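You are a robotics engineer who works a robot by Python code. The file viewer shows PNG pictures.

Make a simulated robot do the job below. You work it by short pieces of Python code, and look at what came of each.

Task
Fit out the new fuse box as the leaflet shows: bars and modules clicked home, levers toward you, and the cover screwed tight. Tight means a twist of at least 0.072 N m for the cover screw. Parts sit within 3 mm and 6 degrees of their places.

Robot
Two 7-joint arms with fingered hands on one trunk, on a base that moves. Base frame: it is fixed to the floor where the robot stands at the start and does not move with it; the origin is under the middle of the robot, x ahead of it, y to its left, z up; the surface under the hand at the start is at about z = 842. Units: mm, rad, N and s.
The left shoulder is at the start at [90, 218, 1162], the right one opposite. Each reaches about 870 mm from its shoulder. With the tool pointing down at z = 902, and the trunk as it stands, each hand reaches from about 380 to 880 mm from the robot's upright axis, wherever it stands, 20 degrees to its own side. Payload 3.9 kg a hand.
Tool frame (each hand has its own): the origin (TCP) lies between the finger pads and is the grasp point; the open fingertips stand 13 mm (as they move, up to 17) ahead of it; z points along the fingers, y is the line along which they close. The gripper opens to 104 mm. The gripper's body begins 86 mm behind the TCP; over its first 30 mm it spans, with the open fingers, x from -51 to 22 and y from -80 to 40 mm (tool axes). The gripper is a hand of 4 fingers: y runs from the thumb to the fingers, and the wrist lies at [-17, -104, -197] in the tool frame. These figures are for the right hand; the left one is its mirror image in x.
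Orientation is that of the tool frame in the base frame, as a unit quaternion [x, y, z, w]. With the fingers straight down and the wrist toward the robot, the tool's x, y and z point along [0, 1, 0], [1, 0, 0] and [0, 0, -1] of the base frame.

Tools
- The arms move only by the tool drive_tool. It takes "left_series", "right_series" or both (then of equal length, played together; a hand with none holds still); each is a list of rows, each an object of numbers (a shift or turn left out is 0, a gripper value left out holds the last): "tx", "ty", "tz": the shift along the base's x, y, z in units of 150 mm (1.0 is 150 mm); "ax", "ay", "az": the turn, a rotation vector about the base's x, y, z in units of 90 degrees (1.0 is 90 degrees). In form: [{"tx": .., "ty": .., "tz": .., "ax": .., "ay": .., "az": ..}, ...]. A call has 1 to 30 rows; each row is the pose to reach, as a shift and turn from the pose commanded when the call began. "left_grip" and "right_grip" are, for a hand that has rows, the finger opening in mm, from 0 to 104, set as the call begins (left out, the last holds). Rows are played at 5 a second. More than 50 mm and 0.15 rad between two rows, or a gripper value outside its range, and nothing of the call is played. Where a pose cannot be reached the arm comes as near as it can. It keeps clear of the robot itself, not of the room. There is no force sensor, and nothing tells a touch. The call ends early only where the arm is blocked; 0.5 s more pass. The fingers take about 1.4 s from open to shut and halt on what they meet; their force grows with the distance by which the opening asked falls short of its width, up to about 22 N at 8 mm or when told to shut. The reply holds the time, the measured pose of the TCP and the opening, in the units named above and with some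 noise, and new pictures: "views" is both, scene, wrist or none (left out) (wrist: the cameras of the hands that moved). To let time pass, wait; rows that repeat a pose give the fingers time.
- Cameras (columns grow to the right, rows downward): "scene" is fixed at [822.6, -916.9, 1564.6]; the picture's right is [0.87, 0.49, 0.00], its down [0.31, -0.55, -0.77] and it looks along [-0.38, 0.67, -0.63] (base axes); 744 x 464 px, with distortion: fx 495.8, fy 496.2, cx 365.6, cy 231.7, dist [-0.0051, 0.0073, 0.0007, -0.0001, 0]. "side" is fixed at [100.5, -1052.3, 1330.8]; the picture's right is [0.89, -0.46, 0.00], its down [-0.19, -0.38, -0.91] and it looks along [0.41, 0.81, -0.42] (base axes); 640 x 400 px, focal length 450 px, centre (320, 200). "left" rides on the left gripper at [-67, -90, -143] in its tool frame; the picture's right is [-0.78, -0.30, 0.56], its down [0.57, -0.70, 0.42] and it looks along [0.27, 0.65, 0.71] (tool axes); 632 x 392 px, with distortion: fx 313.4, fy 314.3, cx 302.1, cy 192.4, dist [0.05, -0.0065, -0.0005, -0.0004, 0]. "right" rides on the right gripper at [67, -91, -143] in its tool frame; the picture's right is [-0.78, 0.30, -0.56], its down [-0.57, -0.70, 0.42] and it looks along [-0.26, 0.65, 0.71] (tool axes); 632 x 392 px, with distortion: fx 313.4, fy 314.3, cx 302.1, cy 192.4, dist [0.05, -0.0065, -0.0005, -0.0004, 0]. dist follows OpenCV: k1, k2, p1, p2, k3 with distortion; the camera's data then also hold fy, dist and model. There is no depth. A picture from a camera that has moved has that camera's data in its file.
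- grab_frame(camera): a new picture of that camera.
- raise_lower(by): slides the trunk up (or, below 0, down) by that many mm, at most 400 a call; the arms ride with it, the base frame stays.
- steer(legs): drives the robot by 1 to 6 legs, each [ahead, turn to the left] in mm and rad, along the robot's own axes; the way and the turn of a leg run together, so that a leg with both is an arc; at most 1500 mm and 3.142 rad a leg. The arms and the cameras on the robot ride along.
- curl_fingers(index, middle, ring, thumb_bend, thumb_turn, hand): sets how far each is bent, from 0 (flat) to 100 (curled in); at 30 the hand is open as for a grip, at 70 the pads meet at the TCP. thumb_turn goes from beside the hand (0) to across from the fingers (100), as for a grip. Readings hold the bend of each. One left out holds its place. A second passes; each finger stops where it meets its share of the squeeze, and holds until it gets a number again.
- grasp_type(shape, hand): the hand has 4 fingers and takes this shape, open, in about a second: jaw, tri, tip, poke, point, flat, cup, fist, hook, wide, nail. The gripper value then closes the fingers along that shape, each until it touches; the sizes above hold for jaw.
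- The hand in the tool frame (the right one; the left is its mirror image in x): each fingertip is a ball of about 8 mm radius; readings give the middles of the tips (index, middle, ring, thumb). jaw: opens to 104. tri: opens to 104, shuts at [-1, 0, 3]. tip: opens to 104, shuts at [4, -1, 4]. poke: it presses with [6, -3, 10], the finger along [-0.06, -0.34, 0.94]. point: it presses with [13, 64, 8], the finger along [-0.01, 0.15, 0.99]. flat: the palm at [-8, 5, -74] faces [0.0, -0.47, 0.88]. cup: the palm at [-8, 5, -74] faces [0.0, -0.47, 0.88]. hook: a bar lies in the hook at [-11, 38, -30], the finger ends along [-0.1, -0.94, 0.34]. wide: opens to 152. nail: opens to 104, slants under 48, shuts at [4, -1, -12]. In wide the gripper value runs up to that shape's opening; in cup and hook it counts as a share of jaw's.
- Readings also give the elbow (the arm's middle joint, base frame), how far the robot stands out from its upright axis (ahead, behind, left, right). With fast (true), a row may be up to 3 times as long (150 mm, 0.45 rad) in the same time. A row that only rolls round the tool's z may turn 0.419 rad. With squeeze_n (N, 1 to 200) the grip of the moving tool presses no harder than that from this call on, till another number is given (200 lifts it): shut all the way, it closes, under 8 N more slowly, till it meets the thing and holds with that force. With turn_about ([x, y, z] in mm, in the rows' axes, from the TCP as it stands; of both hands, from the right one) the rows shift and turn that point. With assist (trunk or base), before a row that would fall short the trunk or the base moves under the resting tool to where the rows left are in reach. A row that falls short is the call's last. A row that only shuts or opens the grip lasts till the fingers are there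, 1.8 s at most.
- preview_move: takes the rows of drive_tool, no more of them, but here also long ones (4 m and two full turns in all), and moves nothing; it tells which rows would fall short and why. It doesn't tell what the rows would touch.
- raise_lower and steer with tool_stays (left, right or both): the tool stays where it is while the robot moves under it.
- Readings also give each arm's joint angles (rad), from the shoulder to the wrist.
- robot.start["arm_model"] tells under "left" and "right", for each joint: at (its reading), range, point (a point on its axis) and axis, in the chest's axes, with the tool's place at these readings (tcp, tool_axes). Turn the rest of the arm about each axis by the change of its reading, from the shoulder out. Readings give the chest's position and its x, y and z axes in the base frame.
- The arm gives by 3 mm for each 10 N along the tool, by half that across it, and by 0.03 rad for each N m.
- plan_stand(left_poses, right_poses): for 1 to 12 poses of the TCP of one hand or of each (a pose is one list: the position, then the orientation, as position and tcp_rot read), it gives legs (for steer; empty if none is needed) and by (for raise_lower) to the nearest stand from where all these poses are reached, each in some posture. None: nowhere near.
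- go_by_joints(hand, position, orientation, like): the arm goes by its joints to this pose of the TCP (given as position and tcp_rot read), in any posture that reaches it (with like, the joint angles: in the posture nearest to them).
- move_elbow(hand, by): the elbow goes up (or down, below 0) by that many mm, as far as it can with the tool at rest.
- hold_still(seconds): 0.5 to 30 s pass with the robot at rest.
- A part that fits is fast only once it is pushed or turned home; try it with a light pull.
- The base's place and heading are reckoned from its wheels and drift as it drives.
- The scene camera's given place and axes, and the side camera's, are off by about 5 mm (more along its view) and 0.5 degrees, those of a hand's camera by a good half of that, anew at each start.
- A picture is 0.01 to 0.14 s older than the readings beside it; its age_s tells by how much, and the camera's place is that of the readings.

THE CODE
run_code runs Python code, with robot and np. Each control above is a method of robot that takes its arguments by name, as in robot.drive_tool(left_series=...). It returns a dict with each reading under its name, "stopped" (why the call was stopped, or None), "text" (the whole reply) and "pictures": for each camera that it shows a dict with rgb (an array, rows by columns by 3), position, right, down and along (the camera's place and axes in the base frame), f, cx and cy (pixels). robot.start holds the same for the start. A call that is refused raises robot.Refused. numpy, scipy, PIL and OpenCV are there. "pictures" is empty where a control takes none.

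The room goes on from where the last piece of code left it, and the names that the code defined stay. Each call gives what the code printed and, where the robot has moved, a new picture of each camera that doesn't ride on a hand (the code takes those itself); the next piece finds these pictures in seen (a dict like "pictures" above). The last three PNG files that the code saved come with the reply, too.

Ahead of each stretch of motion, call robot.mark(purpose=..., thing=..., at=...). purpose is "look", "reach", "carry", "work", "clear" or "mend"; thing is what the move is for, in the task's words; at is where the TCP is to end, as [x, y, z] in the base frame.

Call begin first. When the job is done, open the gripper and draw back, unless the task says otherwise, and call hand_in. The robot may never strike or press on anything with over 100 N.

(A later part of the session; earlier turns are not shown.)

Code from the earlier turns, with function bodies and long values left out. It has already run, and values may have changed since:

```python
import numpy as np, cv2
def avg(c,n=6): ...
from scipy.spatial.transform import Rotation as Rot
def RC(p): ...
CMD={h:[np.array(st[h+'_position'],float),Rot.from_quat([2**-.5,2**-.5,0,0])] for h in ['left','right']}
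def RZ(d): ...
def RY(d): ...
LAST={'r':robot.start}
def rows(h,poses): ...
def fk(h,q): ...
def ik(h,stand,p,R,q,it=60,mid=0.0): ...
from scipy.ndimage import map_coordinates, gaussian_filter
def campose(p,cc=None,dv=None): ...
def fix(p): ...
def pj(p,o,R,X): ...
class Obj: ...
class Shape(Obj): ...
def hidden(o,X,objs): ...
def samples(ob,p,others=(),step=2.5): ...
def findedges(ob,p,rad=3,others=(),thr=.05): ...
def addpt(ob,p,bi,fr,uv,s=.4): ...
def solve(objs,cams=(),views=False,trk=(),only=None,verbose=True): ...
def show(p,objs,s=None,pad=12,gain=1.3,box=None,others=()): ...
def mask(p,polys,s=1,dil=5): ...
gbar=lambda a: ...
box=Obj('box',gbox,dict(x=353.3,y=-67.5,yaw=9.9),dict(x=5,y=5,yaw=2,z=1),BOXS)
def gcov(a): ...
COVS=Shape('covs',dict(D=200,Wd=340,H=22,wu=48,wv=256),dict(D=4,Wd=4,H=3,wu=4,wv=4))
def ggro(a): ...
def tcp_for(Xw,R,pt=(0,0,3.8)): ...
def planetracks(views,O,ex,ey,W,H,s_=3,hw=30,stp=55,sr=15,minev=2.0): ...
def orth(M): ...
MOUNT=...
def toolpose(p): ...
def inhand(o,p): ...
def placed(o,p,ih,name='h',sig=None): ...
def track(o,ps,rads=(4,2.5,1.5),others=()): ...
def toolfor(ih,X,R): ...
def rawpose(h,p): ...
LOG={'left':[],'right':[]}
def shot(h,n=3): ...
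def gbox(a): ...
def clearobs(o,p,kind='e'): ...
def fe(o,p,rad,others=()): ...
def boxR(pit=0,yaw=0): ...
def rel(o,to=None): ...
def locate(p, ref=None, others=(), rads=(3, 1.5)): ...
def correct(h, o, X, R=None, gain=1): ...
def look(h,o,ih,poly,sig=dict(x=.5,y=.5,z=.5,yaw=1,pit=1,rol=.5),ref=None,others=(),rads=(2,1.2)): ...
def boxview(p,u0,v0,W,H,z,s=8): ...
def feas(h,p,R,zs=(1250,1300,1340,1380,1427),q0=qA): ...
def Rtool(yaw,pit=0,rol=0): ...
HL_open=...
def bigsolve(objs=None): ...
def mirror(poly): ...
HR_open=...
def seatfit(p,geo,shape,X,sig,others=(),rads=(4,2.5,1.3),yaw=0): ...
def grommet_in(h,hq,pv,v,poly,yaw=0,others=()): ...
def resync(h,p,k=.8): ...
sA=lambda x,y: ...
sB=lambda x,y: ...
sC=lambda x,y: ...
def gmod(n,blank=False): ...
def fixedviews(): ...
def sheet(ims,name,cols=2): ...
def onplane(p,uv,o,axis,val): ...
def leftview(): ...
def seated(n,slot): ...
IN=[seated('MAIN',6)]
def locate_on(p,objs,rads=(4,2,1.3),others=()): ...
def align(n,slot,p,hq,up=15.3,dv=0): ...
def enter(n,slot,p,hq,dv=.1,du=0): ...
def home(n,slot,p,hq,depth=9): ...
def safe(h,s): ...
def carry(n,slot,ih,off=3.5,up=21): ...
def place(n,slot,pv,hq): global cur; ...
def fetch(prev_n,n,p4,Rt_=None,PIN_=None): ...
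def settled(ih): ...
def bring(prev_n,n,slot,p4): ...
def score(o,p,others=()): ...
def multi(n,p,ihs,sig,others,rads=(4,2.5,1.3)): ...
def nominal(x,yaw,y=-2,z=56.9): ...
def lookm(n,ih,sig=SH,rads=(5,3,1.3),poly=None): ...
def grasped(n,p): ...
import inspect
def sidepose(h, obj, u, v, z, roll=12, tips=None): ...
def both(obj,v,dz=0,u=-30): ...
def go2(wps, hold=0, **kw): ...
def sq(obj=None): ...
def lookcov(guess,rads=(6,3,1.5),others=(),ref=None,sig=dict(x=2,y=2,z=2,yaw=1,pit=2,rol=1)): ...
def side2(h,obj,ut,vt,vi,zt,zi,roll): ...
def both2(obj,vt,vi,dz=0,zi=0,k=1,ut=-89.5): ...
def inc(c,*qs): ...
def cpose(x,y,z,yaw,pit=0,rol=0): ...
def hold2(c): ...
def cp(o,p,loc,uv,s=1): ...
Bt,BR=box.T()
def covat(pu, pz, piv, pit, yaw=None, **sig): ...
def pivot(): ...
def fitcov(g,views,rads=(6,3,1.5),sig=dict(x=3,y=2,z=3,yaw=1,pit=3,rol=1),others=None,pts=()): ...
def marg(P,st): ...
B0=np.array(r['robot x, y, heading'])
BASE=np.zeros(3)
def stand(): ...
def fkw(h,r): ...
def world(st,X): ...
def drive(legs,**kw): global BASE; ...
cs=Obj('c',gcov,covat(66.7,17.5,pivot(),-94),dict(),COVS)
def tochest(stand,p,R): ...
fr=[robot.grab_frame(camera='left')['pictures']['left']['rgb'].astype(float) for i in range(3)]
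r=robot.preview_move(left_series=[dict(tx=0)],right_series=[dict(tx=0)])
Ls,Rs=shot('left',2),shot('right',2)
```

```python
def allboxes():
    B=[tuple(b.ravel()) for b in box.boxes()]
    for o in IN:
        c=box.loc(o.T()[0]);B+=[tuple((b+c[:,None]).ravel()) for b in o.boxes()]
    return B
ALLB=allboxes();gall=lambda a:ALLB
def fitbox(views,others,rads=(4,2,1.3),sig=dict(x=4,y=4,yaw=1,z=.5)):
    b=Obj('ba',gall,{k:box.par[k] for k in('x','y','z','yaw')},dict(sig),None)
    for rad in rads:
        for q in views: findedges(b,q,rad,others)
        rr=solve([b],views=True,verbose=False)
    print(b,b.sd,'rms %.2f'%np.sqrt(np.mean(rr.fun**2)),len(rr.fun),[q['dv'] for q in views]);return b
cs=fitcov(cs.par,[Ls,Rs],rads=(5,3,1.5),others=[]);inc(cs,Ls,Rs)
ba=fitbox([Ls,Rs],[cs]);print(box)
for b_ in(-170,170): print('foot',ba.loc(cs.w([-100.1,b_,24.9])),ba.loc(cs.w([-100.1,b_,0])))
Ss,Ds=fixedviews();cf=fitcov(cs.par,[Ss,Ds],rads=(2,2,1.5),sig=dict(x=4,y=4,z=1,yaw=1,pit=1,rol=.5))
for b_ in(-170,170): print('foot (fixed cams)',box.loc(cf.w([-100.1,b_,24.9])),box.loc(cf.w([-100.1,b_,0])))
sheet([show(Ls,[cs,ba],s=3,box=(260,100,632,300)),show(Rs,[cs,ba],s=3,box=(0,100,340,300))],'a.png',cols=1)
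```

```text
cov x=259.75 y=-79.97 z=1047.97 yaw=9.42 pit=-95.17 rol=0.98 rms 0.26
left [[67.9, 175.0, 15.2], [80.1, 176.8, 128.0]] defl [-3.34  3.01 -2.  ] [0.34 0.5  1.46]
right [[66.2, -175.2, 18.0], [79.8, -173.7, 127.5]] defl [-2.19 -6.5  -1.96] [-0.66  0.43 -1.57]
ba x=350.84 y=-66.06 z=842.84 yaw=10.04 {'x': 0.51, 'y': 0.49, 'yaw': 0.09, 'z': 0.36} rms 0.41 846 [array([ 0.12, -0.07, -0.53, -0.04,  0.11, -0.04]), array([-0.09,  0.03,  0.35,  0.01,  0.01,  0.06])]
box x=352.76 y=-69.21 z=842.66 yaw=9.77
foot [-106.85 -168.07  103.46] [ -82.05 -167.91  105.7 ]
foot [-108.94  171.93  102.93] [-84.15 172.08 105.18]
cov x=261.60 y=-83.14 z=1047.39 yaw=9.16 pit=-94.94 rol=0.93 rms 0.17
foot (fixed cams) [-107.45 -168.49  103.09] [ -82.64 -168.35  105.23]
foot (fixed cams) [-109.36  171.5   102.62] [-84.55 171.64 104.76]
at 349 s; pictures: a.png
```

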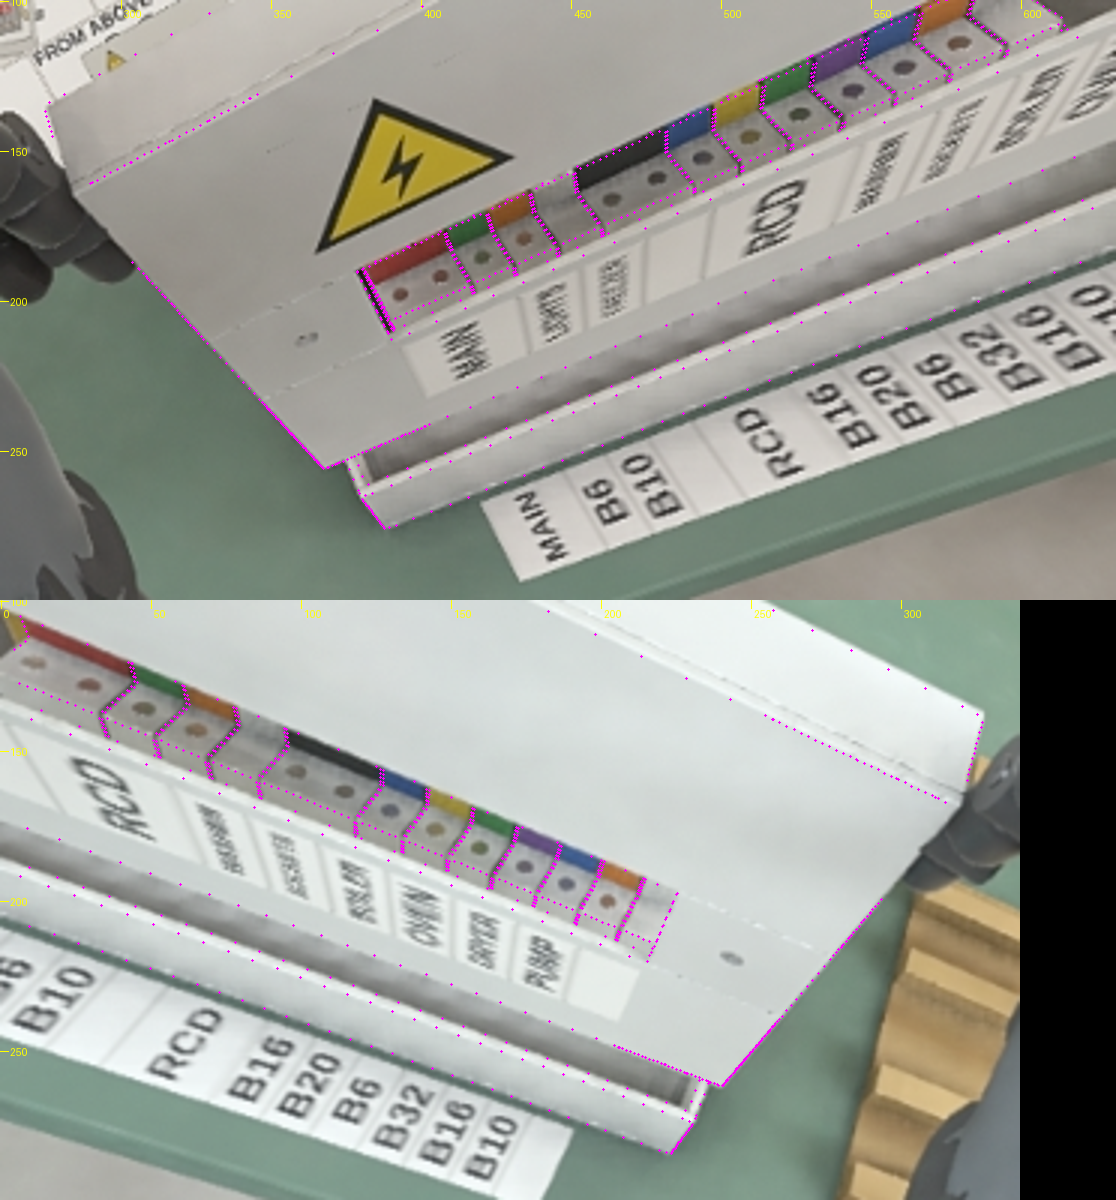

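```python
ODO={'t':np.zeros(3),'R':Rot.identity()}
def setodo(b,views=()):
    # b: the box as fitted in the present frame; shift the frame so that it matches the true box
    Q=RZ(box.par['yaw']-b.par['yaw']);t=np.array([box.par['x'],box.par['y'],0])-Q.apply([b.par['x'],b.par['y'],0])
    ODO['t']=Q.apply(ODO['t'])+t;ODO['R']=Q*ODO['R']
    for h in CMD: CMD[h]=[Q.apply(CMD[h][0])+t,Q*CMD[h][1]];LOG[h][:]=[(Q.apply(a)+t,Q.apply(e)) for a,e in LOG[h]]
    return lambda X:Q.apply(X)+t
def odo(p,R): return ODO['R'].apply(p)+ODO['t'],ODO['R']*R
def meas(h,r=None):
    r=r or LAST['r']; return odo(np.array(r[h+'_position'],float),Rot.from_quat(r[h+'_tcp_rot']))
def fkw(h,r):
    p,R,_,_=fk(h,np.array(r[h+'_joint angles']));Q=RZ(np.degrees(BASE[2]))
    return odo(Q.apply(p+[.3,0,0])+[BASE[0],BASE[1],r['chest position'][2]],Q*Rot.from_matrix(orth(R)))
def stand():
    r=LAST['r'];p,R=odo([BASE[0],BASE[1],0],RZ(np.degrees(BASE[2])));return (p[0],p[1],R.as_rotvec()[2],r['chest position'][2])
def rows(h,poses):
    p0,R0_=CMD[h];out=[];Qi=ODO['R'].inv()
    for p,R in poses:
        d=Qi.apply(p-p0)/150; a=Qi.apply((R*R0_.inv()).as_rotvec())/(np.pi/2)
        out.append(dict(tx=float(d[0]),ty=float(d[1]),tz=float(d[2]),ax=float(a[0]),ay=float(a[1]),az=float(a[2])))
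    return out
def shot(h,n=3):
    p=avg(h,n);r=LAST['r'];p['hand']=h;p['tips']=np.array(r[h+'_fingertips']);t,M_=MOUNT[h]
    R1=Rot.from_matrix(RC(p).T@M_);p1=p['position']-R1.apply(t);p1,R1=odo(p1,R1);p2,R2=meas(h,r);p3,R3=fkw(h,r)
    LOG[h].append((p3,(p1+p2)/2-p3));A=np.array([l[0] for l in LOG[h]]);E=np.array([l[1] for l in LOG[h]])
    w=np.exp(-.5*(np.linalg.norm(A-p3,axis=1)/120)**2);w[-1]+=.5;off=np.average(E,0,w)
    p['tp']=p3+off;p['tR']=Rot.concatenate([R1,R2]).mean([2,1]);p['raw']=np.array([p1,p2,p3,p['tp']])-CMD[h][0];p['cmd']=list(CMD[h])
    p['position']=p['tp']+p['tR'].apply(t);p['right'],p['down'],p['along']=M_@p['tR'].as_matrix().T
    return p
PVT={'left':ba.loc(cs.w([67,175,16.6])),'right':ba.loc(cs.w([67,-175,16.6]))};print(PVT)
T_=setodo(ba);print(ODO['t'],np.degrees(ODO['R'].as_rotvec()),stand())
OFF={h:CMD[h][0]-box.w(PVT[h]) for h in CMD};RH={h:CMD[h][1] for h in CMD}
TIP={h:np.array(LAST['r'][h+'_fingertips'][0]) for h in CMD}
def pivposes(U,Z,dv=0,yaw=0,roll=0):
    P={}
    for h,s in(('left',1),('right',-1)):
        Q=RZ(-s*yaw)*Rot.from_rotvec(BR[:,0]*np.radians(-s*roll));R=Q*RH[h];tip=box.w([U,s*175+dv,Z])+OFF[h]+RH[h].apply(TIP[h]);P[h]=(tip-R.apply(TIP[h]),R)
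    return P
a_,b_=167.1,16.6
def arc(th,uh): t=np.radians(th);return uh+a_*np.cos(t)-b_*np.sin(t),43.6+a_*np.sin(t)+b_*np.cos(t)
uh=-87;U0=np.mean([PVT[h][0] for h in PVT])-(87-83.1);Z0=np.mean([PVT[h][2] for h in PVT]);Zc=43.6+166.1-1.8
w=[(pivposes(U0,Z0-8),4),(pivposes(U0,Zc+9,yaw=2),10),(pivposes(U0,Zc,yaw=2.5),3)]
for th,st in[(90,5),(84,7),(76,9),(68,10),(60,10),(54,9),(50,5)]:
    U,Z=arc(th,uh);w.append((pivposes(U,Z-1.8+.4*(th<70),yaw=2.5+2*min(1,(95-th)/35)),st))
print(U0,Z0,Zc,[x[0]['right'][0].round() for x in w])
robot.mark(purpose='carry',thing='cover',at=w[-1][0]['right'][0].tolist())
r=go2(w,quiet=True)
def covhinge(th,uh):
    o=box.w([uh,0,43.6])-(RZ(box.par['yaw'])*RY(-th)).apply([-100.1,0,0]);return dict(x=o[0],y=o[1],z=o[2],yaw=box.par['yaw'],pit=-th,rol=0)
def lookhinge(g,rads=(7,4,2,1.3),n=2):
    L,R=shot('left',n),shot('right',n);mask(L,[HL_open],2,5);mask(R,[HR_open],2,5)
    c=fitcov(g,[L,R],rads=rads,others=[]);b=fitbox([L,R],[c],rads=(3,1.5),sig=dict(x=1.5,y=1.5,yaw=.3,z=.5));inc(c,L,R)
    for s in(170,-170): print('hinge',b.loc(c.w([-100.15,s,0])),'pivot',b.loc(c.w([67,s*175/170,16.6])))
    print('window',b.loc(c.w([-23.6,127.9,22])),b.loc(c.w([23.6,127.9,22])),b.loc(c.w([-23.6,-127.9,22])),b.loc(c.w([23.6,-127.9,22])))
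    sheet([show(L,[c,b],s=2,box=(232,0,632,392)),show(R,[c,b],s=2,box=(0,0,400,392))],'a.png');return L,R,c,b
Lh,Rh_,ch,bh=lookhinge(covhinge(50,uh))
```

```text
{'left': array([-115.77,  177.14,  270.09]), 'right': array([-113.61, -172.85,  270.63])}
[ 2.25 -1.45  0.  ] [ 0.    0.   -0.28] (np.float64(-285.35012558726936), np.float64(-1.0595674894507383), np.float64(0.0051595898504434605), 1482.8)
-118.59248105628373 270.3622951197465 207.89999999999998 [array([ 212., -271., 1110.]), array([ 212., -273., 1064.]), array([ 213., -273., 1055.]), array([ 227., -271., 1056.]), array([ 245., -268., 1057.]), array([ 268., -265., 1056.]), array([ 291., -261., 1051.]), array([ 313., -258., 1043.]), array([ 328., -255., 1035.]), array([ 338., -253., 1028.])]
cov x=329.43 y=-72.46 z=962.80 yaw=9.93 pit=-49.18 rol=-0.19 rms 0.25
ba x=353.90 y=-68.97 z=842.97 yaw=9.75 {'x': 0.42, 'y': 0.38, 'yaw': 0.09, 'z': 0.36} rms 0.49 1053 [array([ 0.06, -0.15,  0.03, -0.05, -0.01, -0.02]), array([-0.18,  0.12, -0.34, -0.04,  0.03,  0.06])]
left [[65.6, 175.3, 18.7], [-2.0, 185.8, 102.0]] defl [ 1.02  4.43 -4.44] [0.51 0.32 1.25]
right [[65.6, -176.1, 15.5], [-3.0, -184.3, 101.9]] defl [ 1.19 -6.7  -3.1 ] [-0.53  0.52 -1.35]
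hinge [-90.28 170.51  43.69] pivot [  6.42 175.86 181.02]
hinge [ -90.07 -169.49   44.4 ] pivot [   6.63 -174.14  181.76]
window [-56.86 128.58 116.09] [-26.01 128.68 151.8 ] [ -56.71 -127.22  116.63] [ -25.85 -127.12  152.35]
at 357 s; pictures: scene, side, a.png
```

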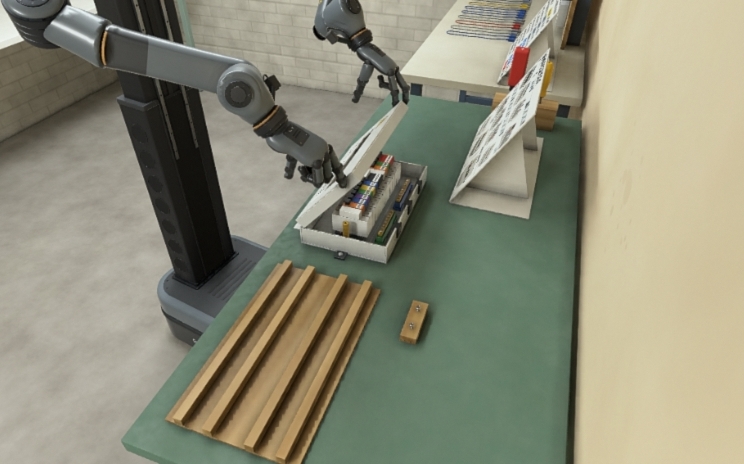

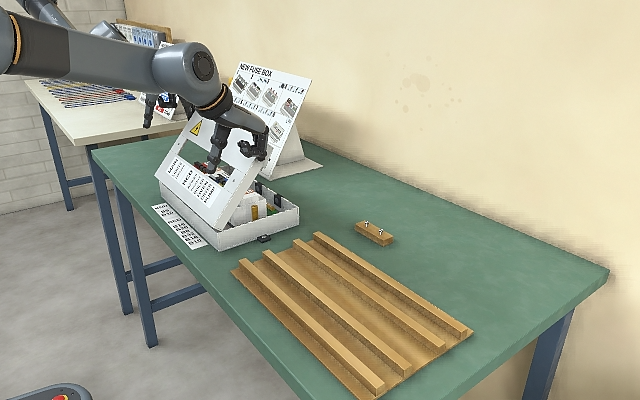

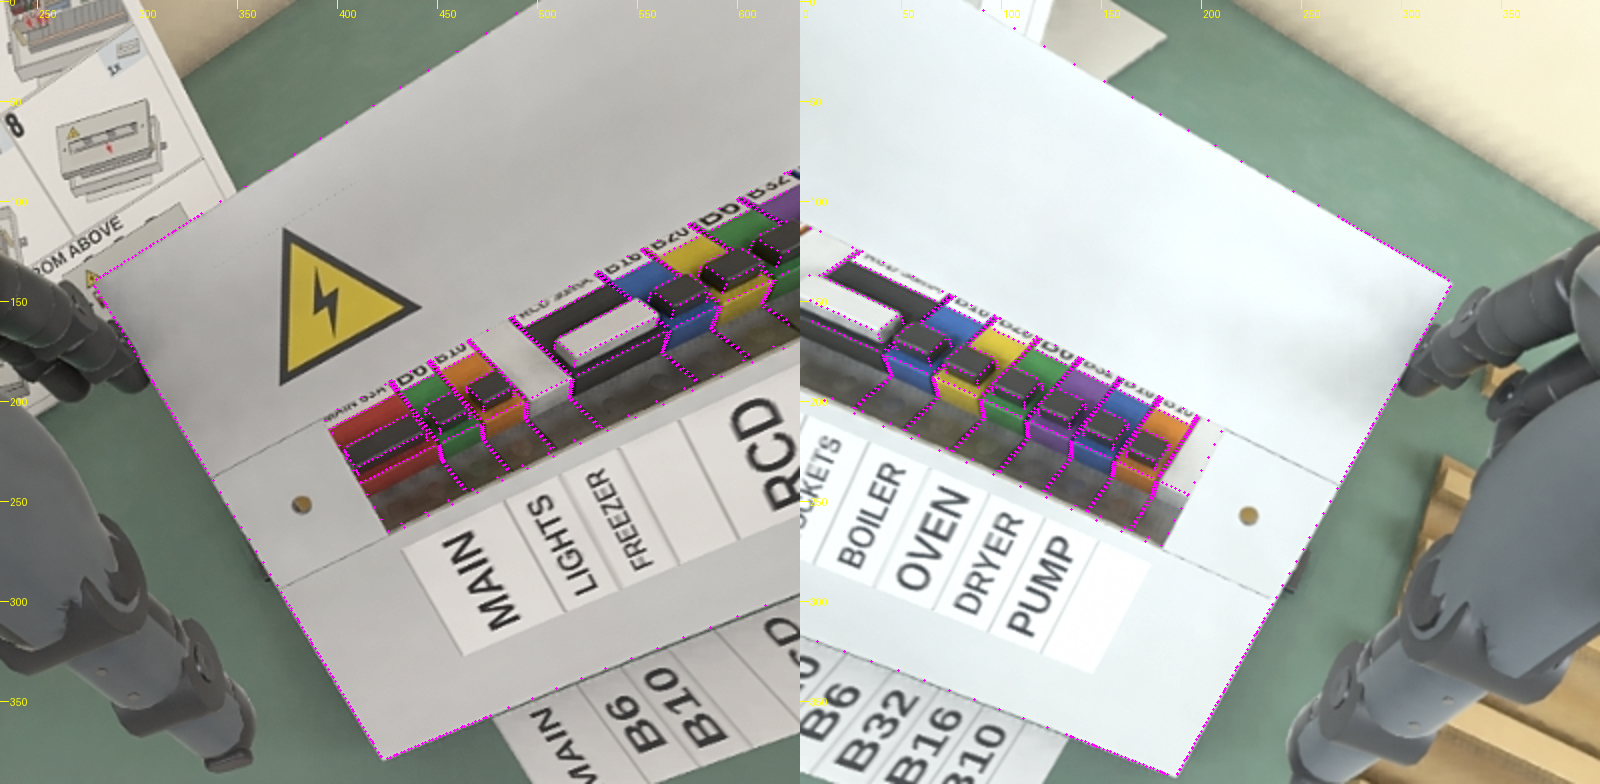

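```python
cU,cZ=arc(50,uh);cZ-=1.4
act=np.mean([bh.loc(ch.w([67,s,16.6])) for s in(175,-175)],0);eU,eZ=cU-act[0],cZ-act[2];print(eU,eZ,act)
w=[]
for th,u_,st in[(46,-90.2,5),(38,-90.5,9),(30,-92,9),(22,-94.2,8),(16,-95,6),(12.5,-95,4)]:
    U,Z=arc(th,u_);w.append((pivposes(U+eU,Z+eZ,dv=-.7,yaw=4.5),st))
r=go2(w,quiet=True);print(r['left_fingertips'][0],r['right_fingertips'][0])
Lh,Rh_,ch,bh=lookhinge(covhinge(12.5,-95))
```

```text
1.166815015306618 -0.5119366863112305 [  6.53   0.86 181.39]
[-11.7, 47.2, 5.0] [11.3, 57.1, 3.8]
cov x=351.54 y=-71.49 z=915.80 yaw=11.13 pit=-10.29 rol=0.81 rms 0.37
ba x=352.99 y=-69.13 z=842.53 yaw=9.83 {'x': 0.38, 'y': 0.35, 'yaw': 0.09, 'z': 0.34} rms 0.52 734 [array([ 0.57,  0.4 ,  0.53, -0.02, -0.05,  0.17]), array([-0.59, -0.41, -0.4 ,  0.01,  0.01,  0.06])]
left [[72.9, 175.7, 10.2], [-32.6, 189.3, 31.7]] defl [ 3.87  4.12 -1.14] [0.53 0.2  1.14]
right [[71.1, -176.6, 11.9], [-43.8, -181.4, 35.5]] defl [ 0.8  -7.68 -2.95] [-0.35  0.58 -1.33]
hinge [-104.63  165.62   57.74] pivot [ 56.71 174.04 104.  ]
hinge [ -96.07 -174.24   53.03] pivot [  65.52 -175.81   99.15]
window [-32.19 124.84  92.47] [ 14.24 125.9  100.9 ] [ -25.75 -130.85   88.93] [  20.68 -129.8    97.36]
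at 361 s; pictures: scene, side, a.png
```

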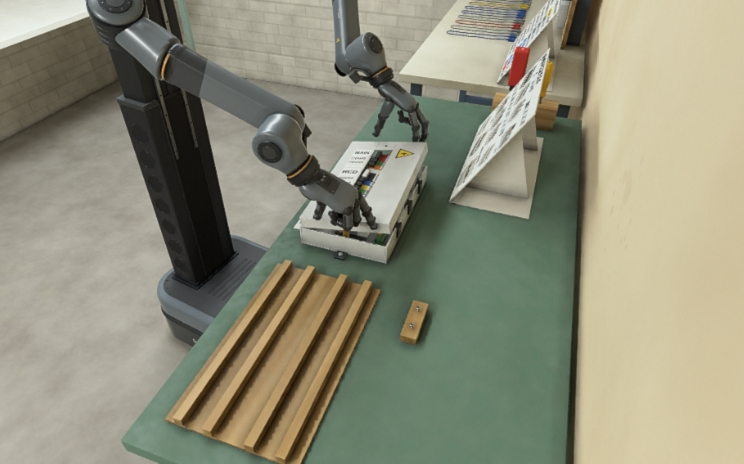

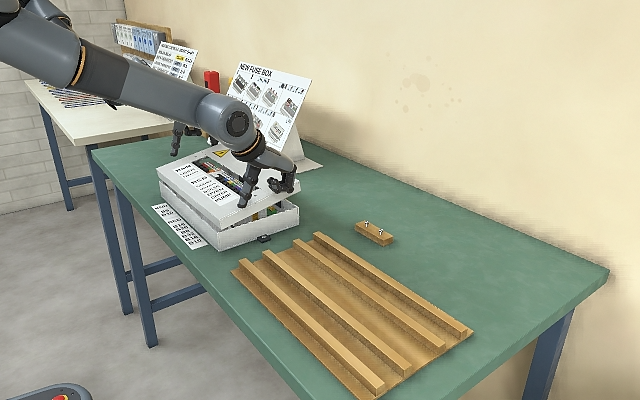

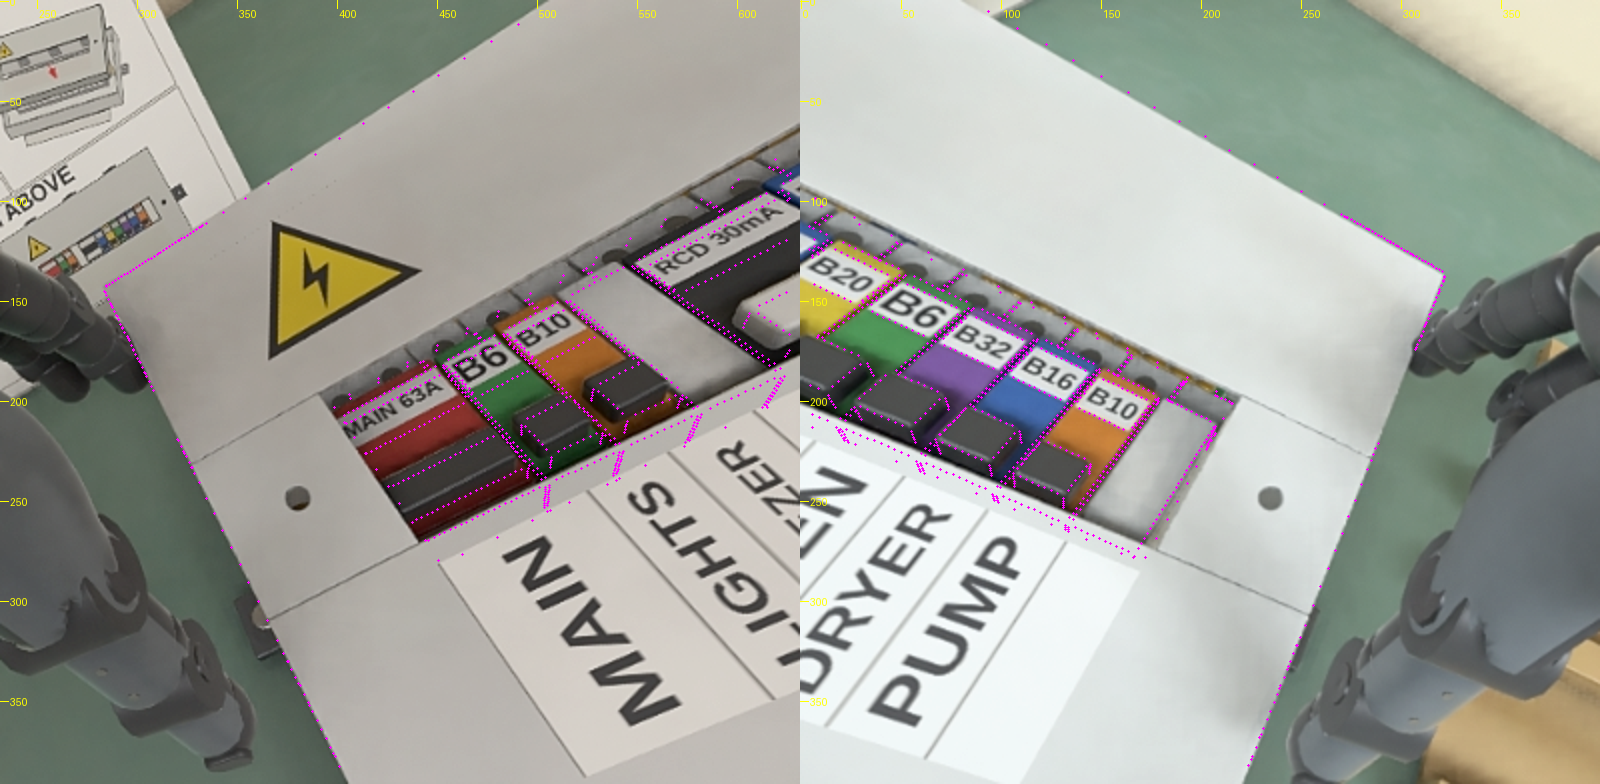

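```python
Lh,Rh_=shot('left',2),shot('right',2);mask(Lh,[HL_open],2,5);mask(Rh_,[HR_open],2,5);Ss,Ds=fixedviews()
H_=COVS.par['H']
ch=fitcov(covhinge(13,-95),[Lh,Rh_,Ss,Ds],rads=(2.5,1.5),sig=dict(x=4,y=4,z=4,yaw=2,pit=3,rol=2),others=[],pts=[(Lh,[100.15,170,H_],(284.5,143.5)),(Lh,[23.6,127.9,H_],(391,196.5)),(Lh,[-23.6,127.9,H_],(441,271)),(Rh_,[100.15,-170,H_],(321.5,136)),(Rh_,[23.6,-127.9,H_],(220,197.5)),(Rh_,[-23.6,-127.9,H_],(178,275))])
bh=fitbox([Lh,Rh_],[ch],rads=(3,1.5),sig=dict(x=1.5,y=1.5,yaw=.3,z=.5));inc(ch,Lh,Rh_)
def covrep(c,b):
    for s in(170,-170): print('hinge',b.loc(c.w([-100.15,s,0])),'pivot',b.loc(c.w([67,s*175/170,16.6])))
    print('window',b.loc(c.w([-23.6,127.9,22])),b.loc(c.w([23.6,127.9,22])),b.loc(c.w([-23.6,-127.9,22])),b.loc(c.w([23.6,-127.9,22])))
covrep(ch,bh)
sheet([show(Lh,[ch,bh],s=2,box=(232,0,632,392)),show(Rh_,[ch,bh],s=2,box=(0,0,400,392)),show(Ss,[ch,box],s=5),show(Ds,[ch,box],s=6)],'a.png')
```

```text
cov x=356.75 y=-70.71 z=911.67 yaw=11.04 pit=-9.42 rol=0.66 rms 0.23
ba x=354.08 y=-68.56 z=842.91 yaw=9.69 {'x': 0.36, 'y': 0.35, 'yaw': 0.08, 'z': 0.33} rms 0.49 942 [array([-0.34, -0.27, -0.06, -0.12, -0.06, -0.03]), array([ 0.2 ,  0.19, -0.19,  0.07, -0.07, -0.07])]
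left [[66.8, 175.1, 16.5], [-39.0, 188.9, 36.4]] defl [ 2.83  3.37 -1.36] [0.43 0.19 0.94]
right [[67.5, -175.9, 17.7], [-47.7, -180.8, 39.3]] defl [ 1.63 -7.25 -2.83] [-0.29  0.5  -1.45]
hinge [-100.82  165.04   54.31] pivot [ 61.2  173.66  98.09]
hinge [ -92.18 -174.83   50.42] pivot [  70.09 -176.2    94.09]
window [-27.84 124.39  88.06] [ 18.71 125.49  95.78] [ -21.34 -131.31   85.13] [  25.21 -130.21   92.85]
at 361 s; pictures: a.png
```

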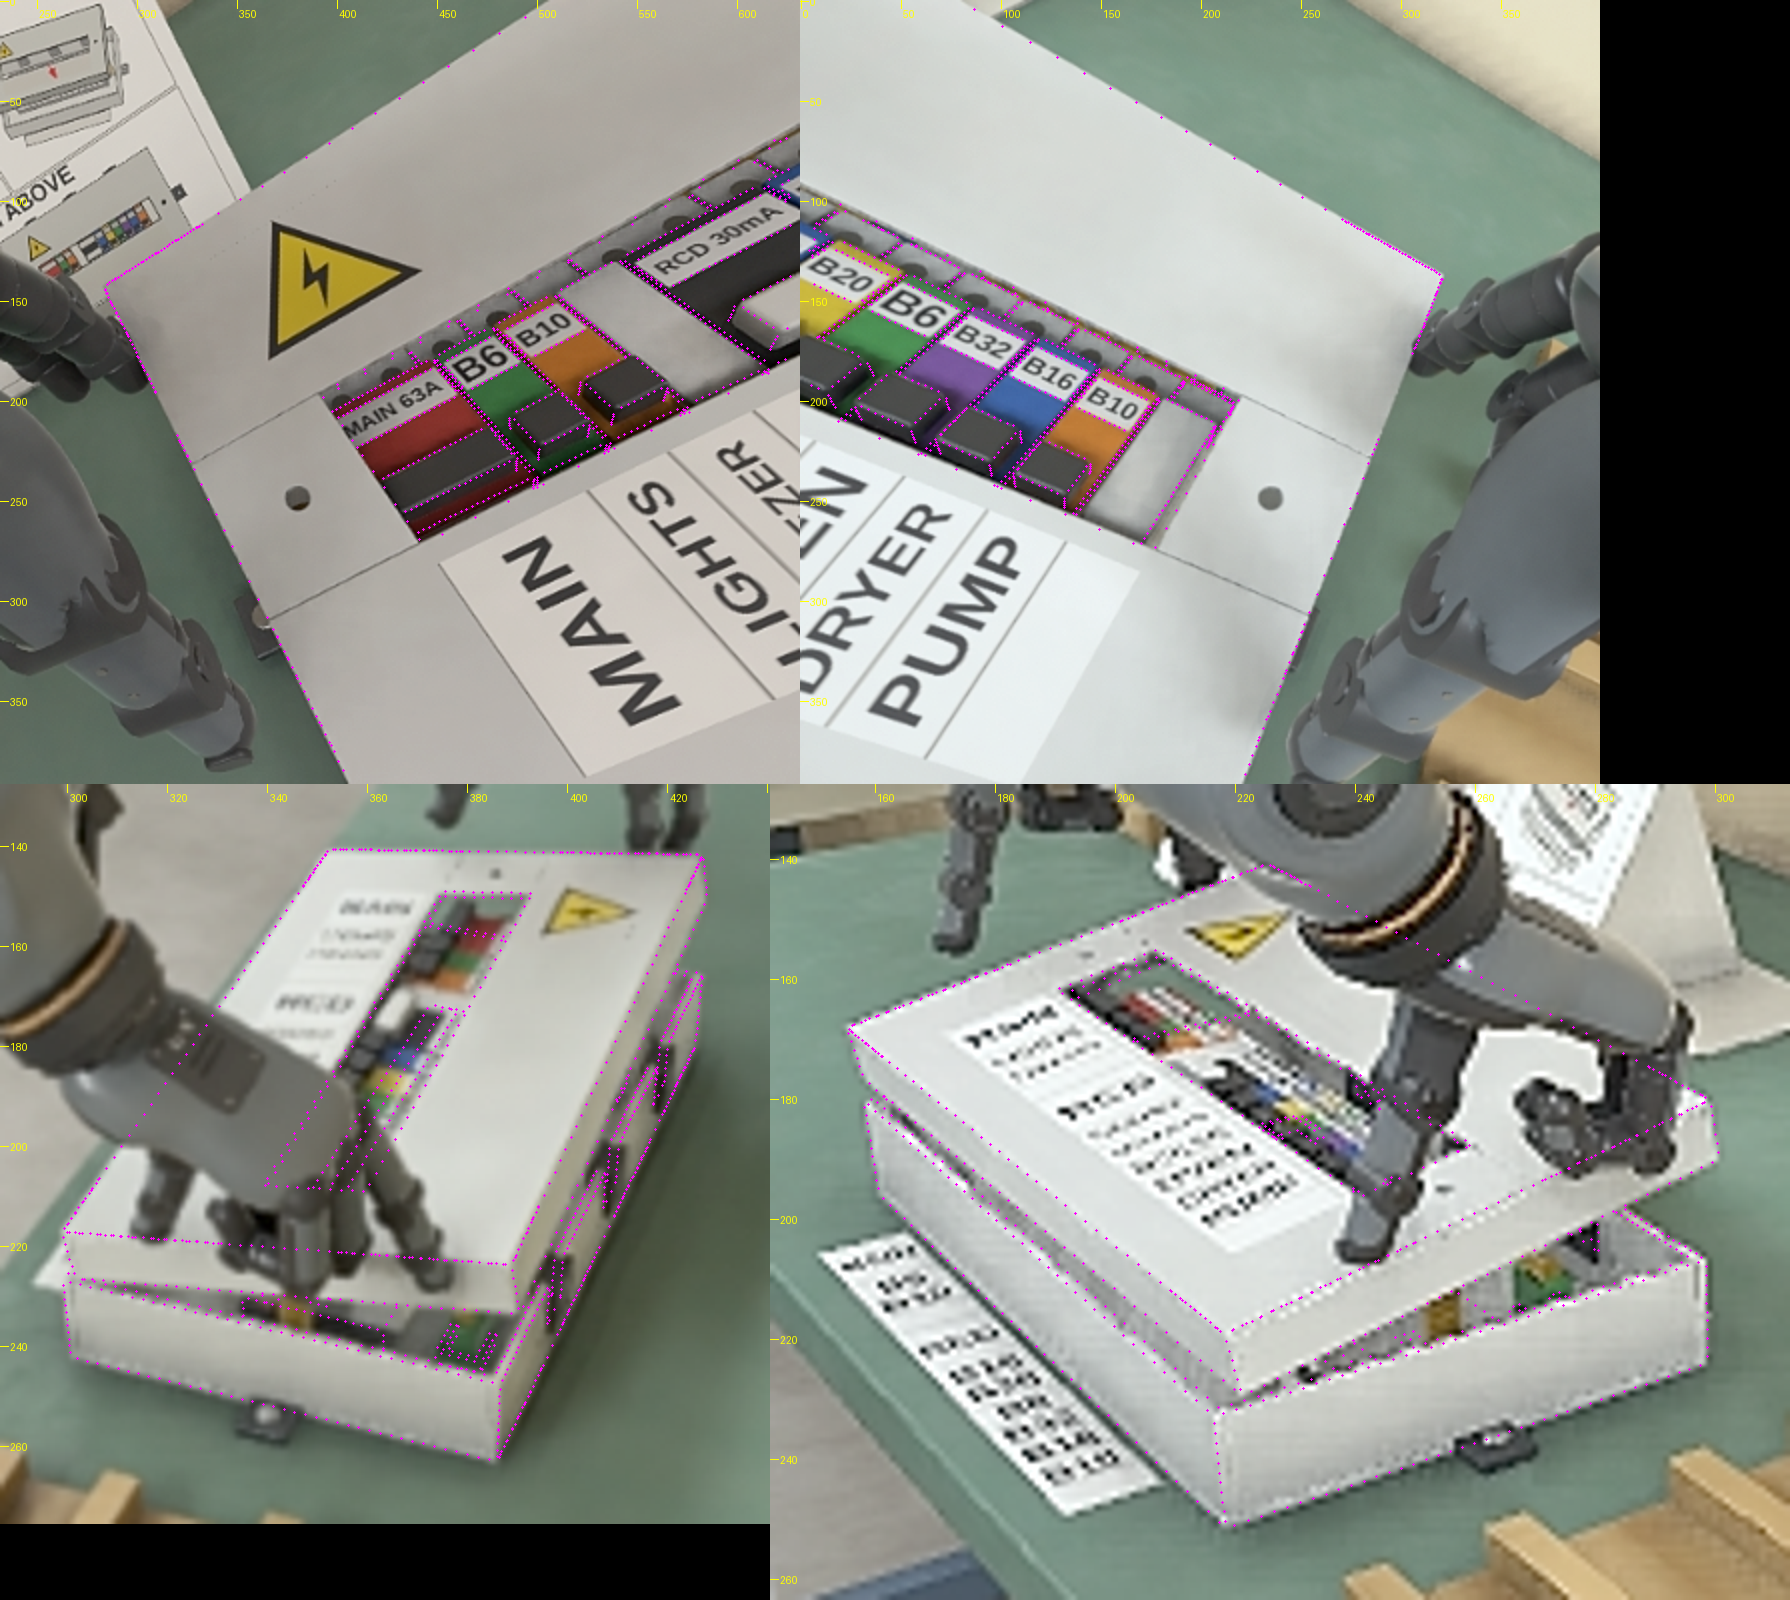

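```python
def rel2(dl,dr,base=None):
    base=base or CMD;return {'left':(base['left'][0]+BR@np.array(dl,float),base['left'][1]),'right':(base['right'][0]+BR@np.array(dr,float),base['right'][1])}
def lookc(g,rads=(5,3,1.5),fixed=True,pic=True):
    L,R=shot('left',2),shot('right',2);mask(L,[HL_open],2,5);mask(R,[HR_open],2,5);V=[L,R]+(list(fixedviews()) if fixed else [])
    best=None
    for dz,dy in((0,0),(0,1),(0,-1),(3,0),(-3,0)):
        g2=dict(g);g2['z']+=dz;g2['yaw']+=dy
        c=Obj('cov',gcov,g2,dict(x=3,y=3,z=3,yaw=1.5,pit=2,rol=1),COVS);sv=COVS.sig;COVS.sig={}
        for rad in rads:
            for q in V: fe(c,q,rad if q['hand'] in('left','right') else min(rad,2),[])
            solve([c],verbose=False)
        COVS.sig=sv;s=score(c,L,[])+score(c,R,[])
        if best is None or s>best[0]: best=(s,c)
    c=fitcov(best[1].par,V,rads=(1.5,1.2),others=[]);print('score',best[0])
    b=fitbox([L,R],[c],rads=(3,1.5),sig=dict(x=1.5,y=1.5,yaw=.3,z=.5));inc(c,L,R);covrep(c,b)
    if pic: sheet([show(L,[c,b],s=3,box=(270,130,570,320)),show(R,[c,b],s=3,box=(40,130,340,320))],'a.png')
    return L,R,c,b
robot.mark(purpose='mend',thing='cover',at=(CMD['right'][0]+[-9,0,12]).tolist())
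r=go2([(rel2([-1.5,0,8],[-2.5,0,9]),3),(rel2([-1.8,.6,11],[-6,.6,12.3]),2.5),(rel2([-1,1.3,10.8],[-10,1.3,12.3]),2)],quiet=True);print(r['left_fingertips'][0],r['right_fingertips'][0])
Lh,Rh_,ch,bh=lookc(covhinge(16.5,-95.3))
```

```text
[-11.7, 51.0, 4.4] [11.6, 52.7, 5.3]
cov x=355.17 y=-66.75 z=913.12 yaw=8.83 pit=-15.11 rol=0.00 rms 0.17
score 0.5088590448054872
ba x=353.56 y=-68.90 z=843.12 yaw=9.68 {'x': 0.37, 'y': 0.35, 'yaw': 0.08, 'z': 0.33} rms 0.52 998 [array([-0.37,  0.02, -0.54, -0.08, -0.07, -0.05]), array([ 0.28, -0.06,  0.08,  0.01,  0.02, -0.05])]
left [[68.2, 175.2, 20.1], [-39.2, 184.2, 51.4]] defl [ 2.83  4.06 -3.51] [0.48 0.38 0.99]
right [[66.9, -175.5, 20.7], [-40.8, -185.6, 53.4]] defl [ 3.76 -6.61 -2.34] [-0.41  0.33 -1.51]
hinge [-92.22 173.26  43.9 ] pivot [ 64.88 175.93 103.5 ]
hinge [ -97.24 -166.71   43.9 ] pivot [  59.71 -174.03  103.5 ]
window [-24.68 130.15  85.1 ] [ 20.88 129.48  97.4 ] [ -28.46 -125.62   85.09] [  17.1  -126.29   97.4 ]
at 363 s; pictures: scene, side, a.png
```

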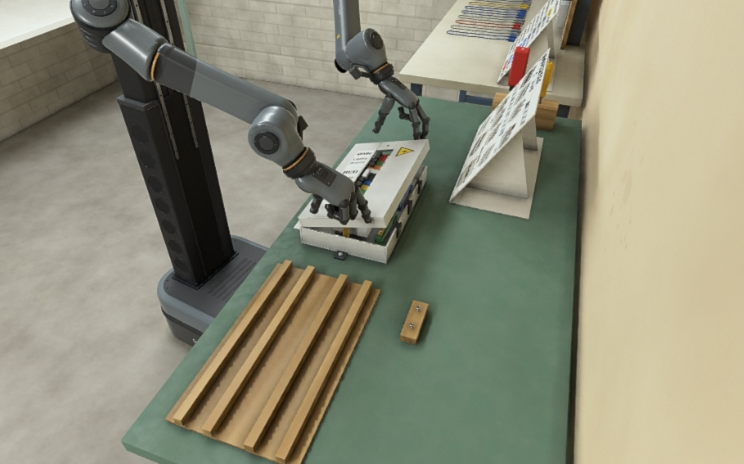

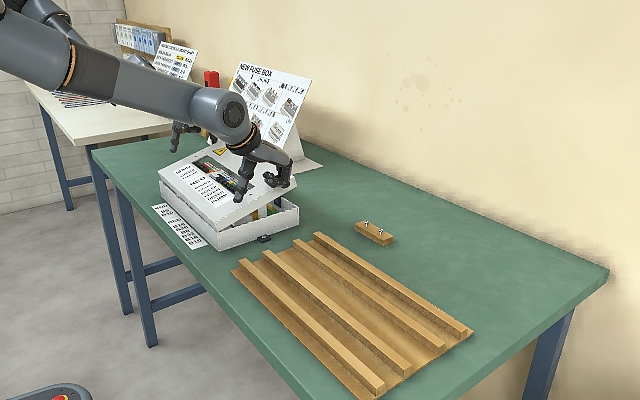

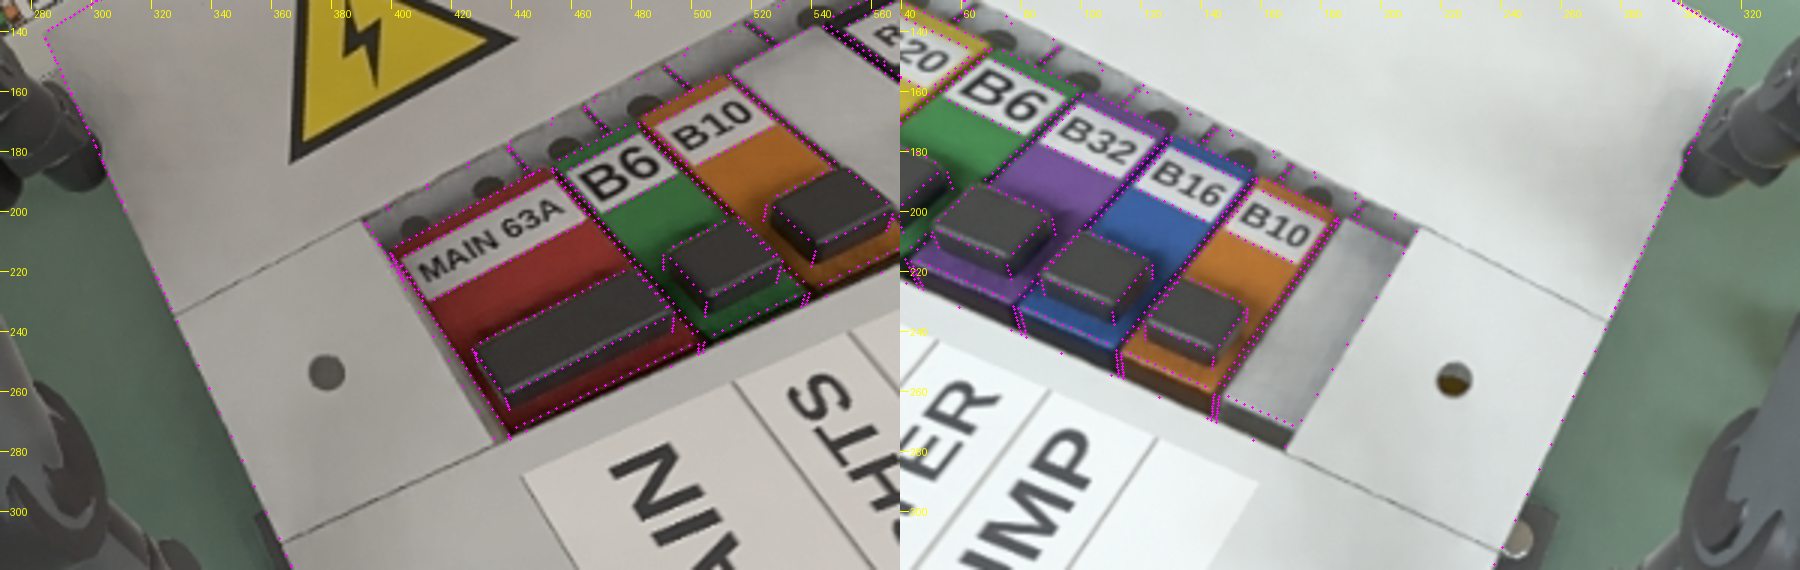

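```python
robot.mark(purpose='carry',thing='cover',at=(CMD['right'][0]+[7,0,-43]).tolist())
r=go2([(rel2([-1.2,-.8,-2],[2.5,-.8,-2]),1.6),(rel2([1.0,-.9,-8.9],[4.9,-.9,-8.9]),2.5)],quiet=True);print(r['left_fingertips'][0],r['right_fingertips'][0])
Lh,Rh_,ch,bh=lookc(covhinge(12,-94.7))
```

```text
[-11.7, 51.0, 4.4] [10.9, 49.4, 5.0]
cov x=352.99 y=-67.26 z=906.94 yaw=8.95 pit=-11.67 rol=0.03 rms 0.19
score 0.5142415375958942
ba x=353.49 y=-68.58 z=842.96 yaw=9.71 {'x': 0.36, 'y': 0.35, 'yaw': 0.08, 'z': 0.33} rms 0.51 941 [array([-0.16, -0.09, -0.38, -0.04, -0.04, -0.  ]), array([ 0.08,  0.02,  0.08,  0.  , -0.06, -0.03])]
left [[69.2, 175.1, 20.1], [-39.9, 184.1, 45.0]] defl [ 2.37  4.66 -3.85] [0.49 0.42 1.13]
right [[67.2, -176.0, 21.9], [-39.1, -185.6, 47.1]] defl [ 2.64 -5.91 -1.84] [-0.36  0.3  -1.26]
hinge [-96.1  172.68  43.82] pivot [ 64.29 175.54  93.89]
hinge [-100.59 -167.29   43.64] pivot [  59.67 -174.43   93.7 ]
window [-26.14 129.63  80.83] [ 20.08 129.02  90.37] [ -29.52 -126.14   80.69] [  16.7  -126.76   90.24]
at 365 s; pictures: scene, side, a.png
```

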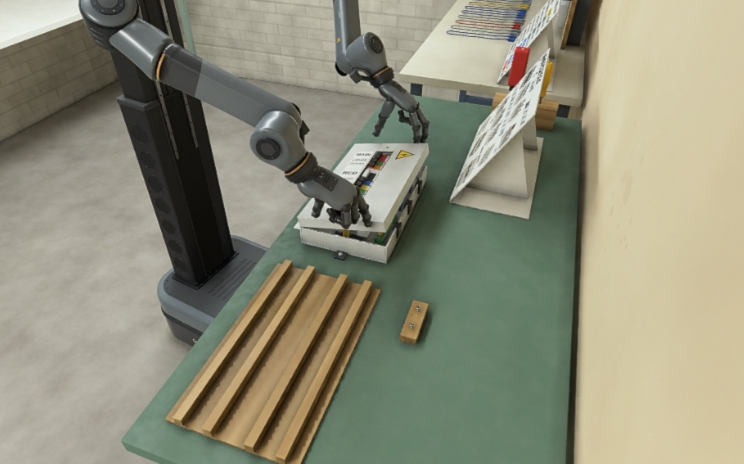

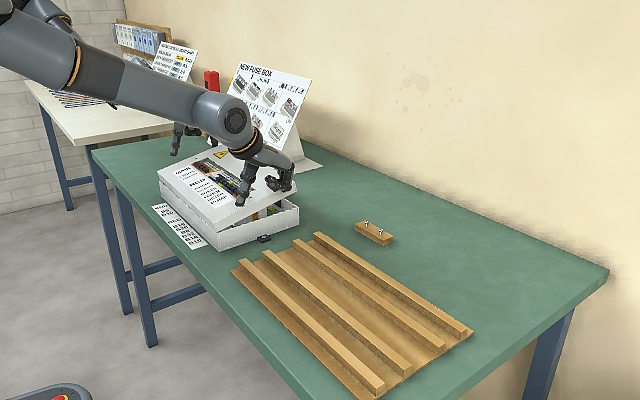

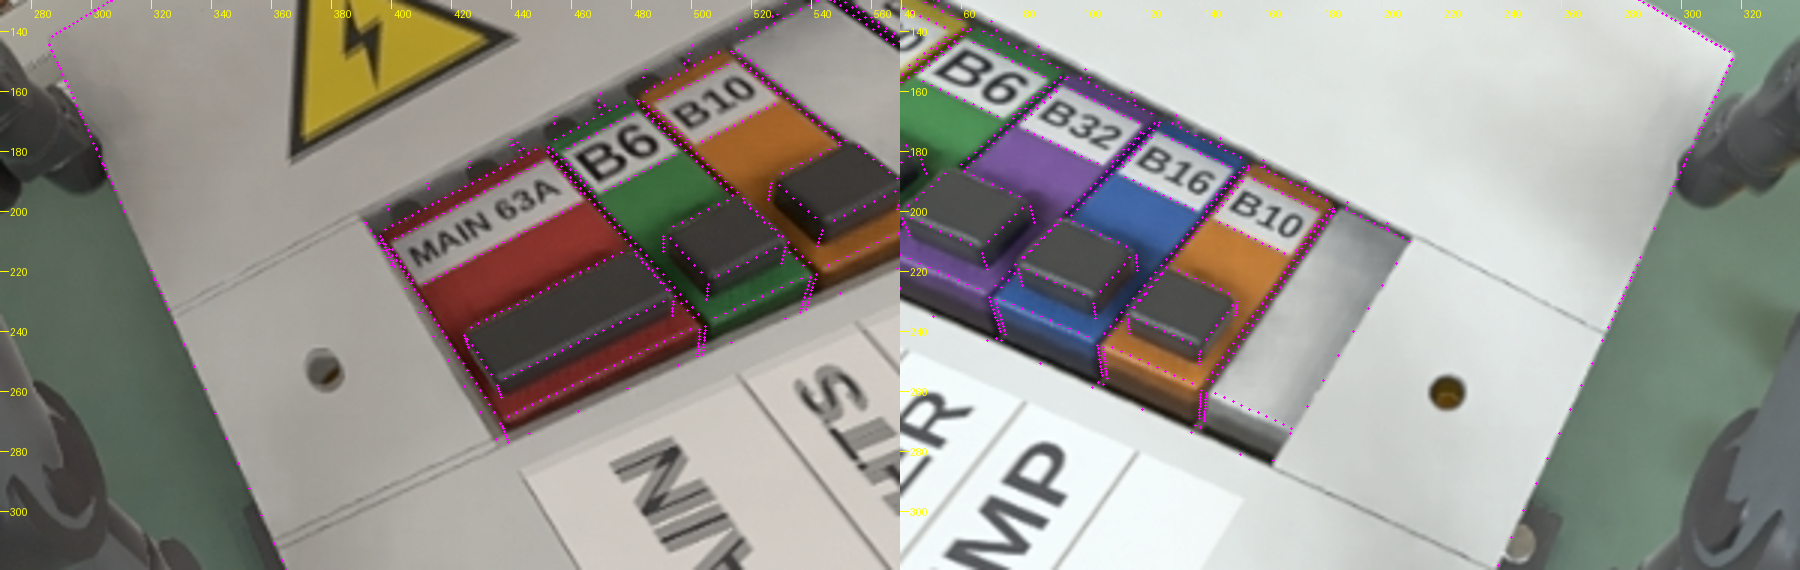

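```python
Lh,Rh_,ch,bh=lookc(ch.par,rads=(3,1.5))
```

```text
cov x=353.13 y=-67.21 z=906.99 yaw=8.89 pit=-11.62 rol=0.05 rms 0.19
score 0.5206618537403805
ba x=353.64 y=-68.63 z=842.93 yaw=9.72 {'x': 0.36, 'y': 0.35, 'yaw': 0.08, 'z': 0.33} rms 0.50 941 [array([-0.32, -0.08, -0.41, -0.04, -0.1 , -0.04]), array([ 0.22,  0.01,  0.15,  0.01, -0.06, -0.05])]
left [[68.6, 175.1, 20.2], [-40.5, 184.1, 44.9]] defl [ 2.12  4.69 -3.83] [0.49 0.38 1.07]
right [[67.3, -176.0, 21.9], [-39.0, -185.8, 47.0]] defl [ 2.77 -5.97 -1.93] [-0.34  0.29 -1.28]
hinge [-95.94 172.88  44.01] pivot [ 64.5  175.56  93.95]
hinge [-100.77 -167.09   43.75] pivot [  59.52 -174.4    93.68]
window [-25.99 129.75  80.95] [ 20.23 129.09  90.46] [ -29.63 -126.02   80.75] [  16.6  -126.69   90.26]
at 365 s; pictures: a.png
```

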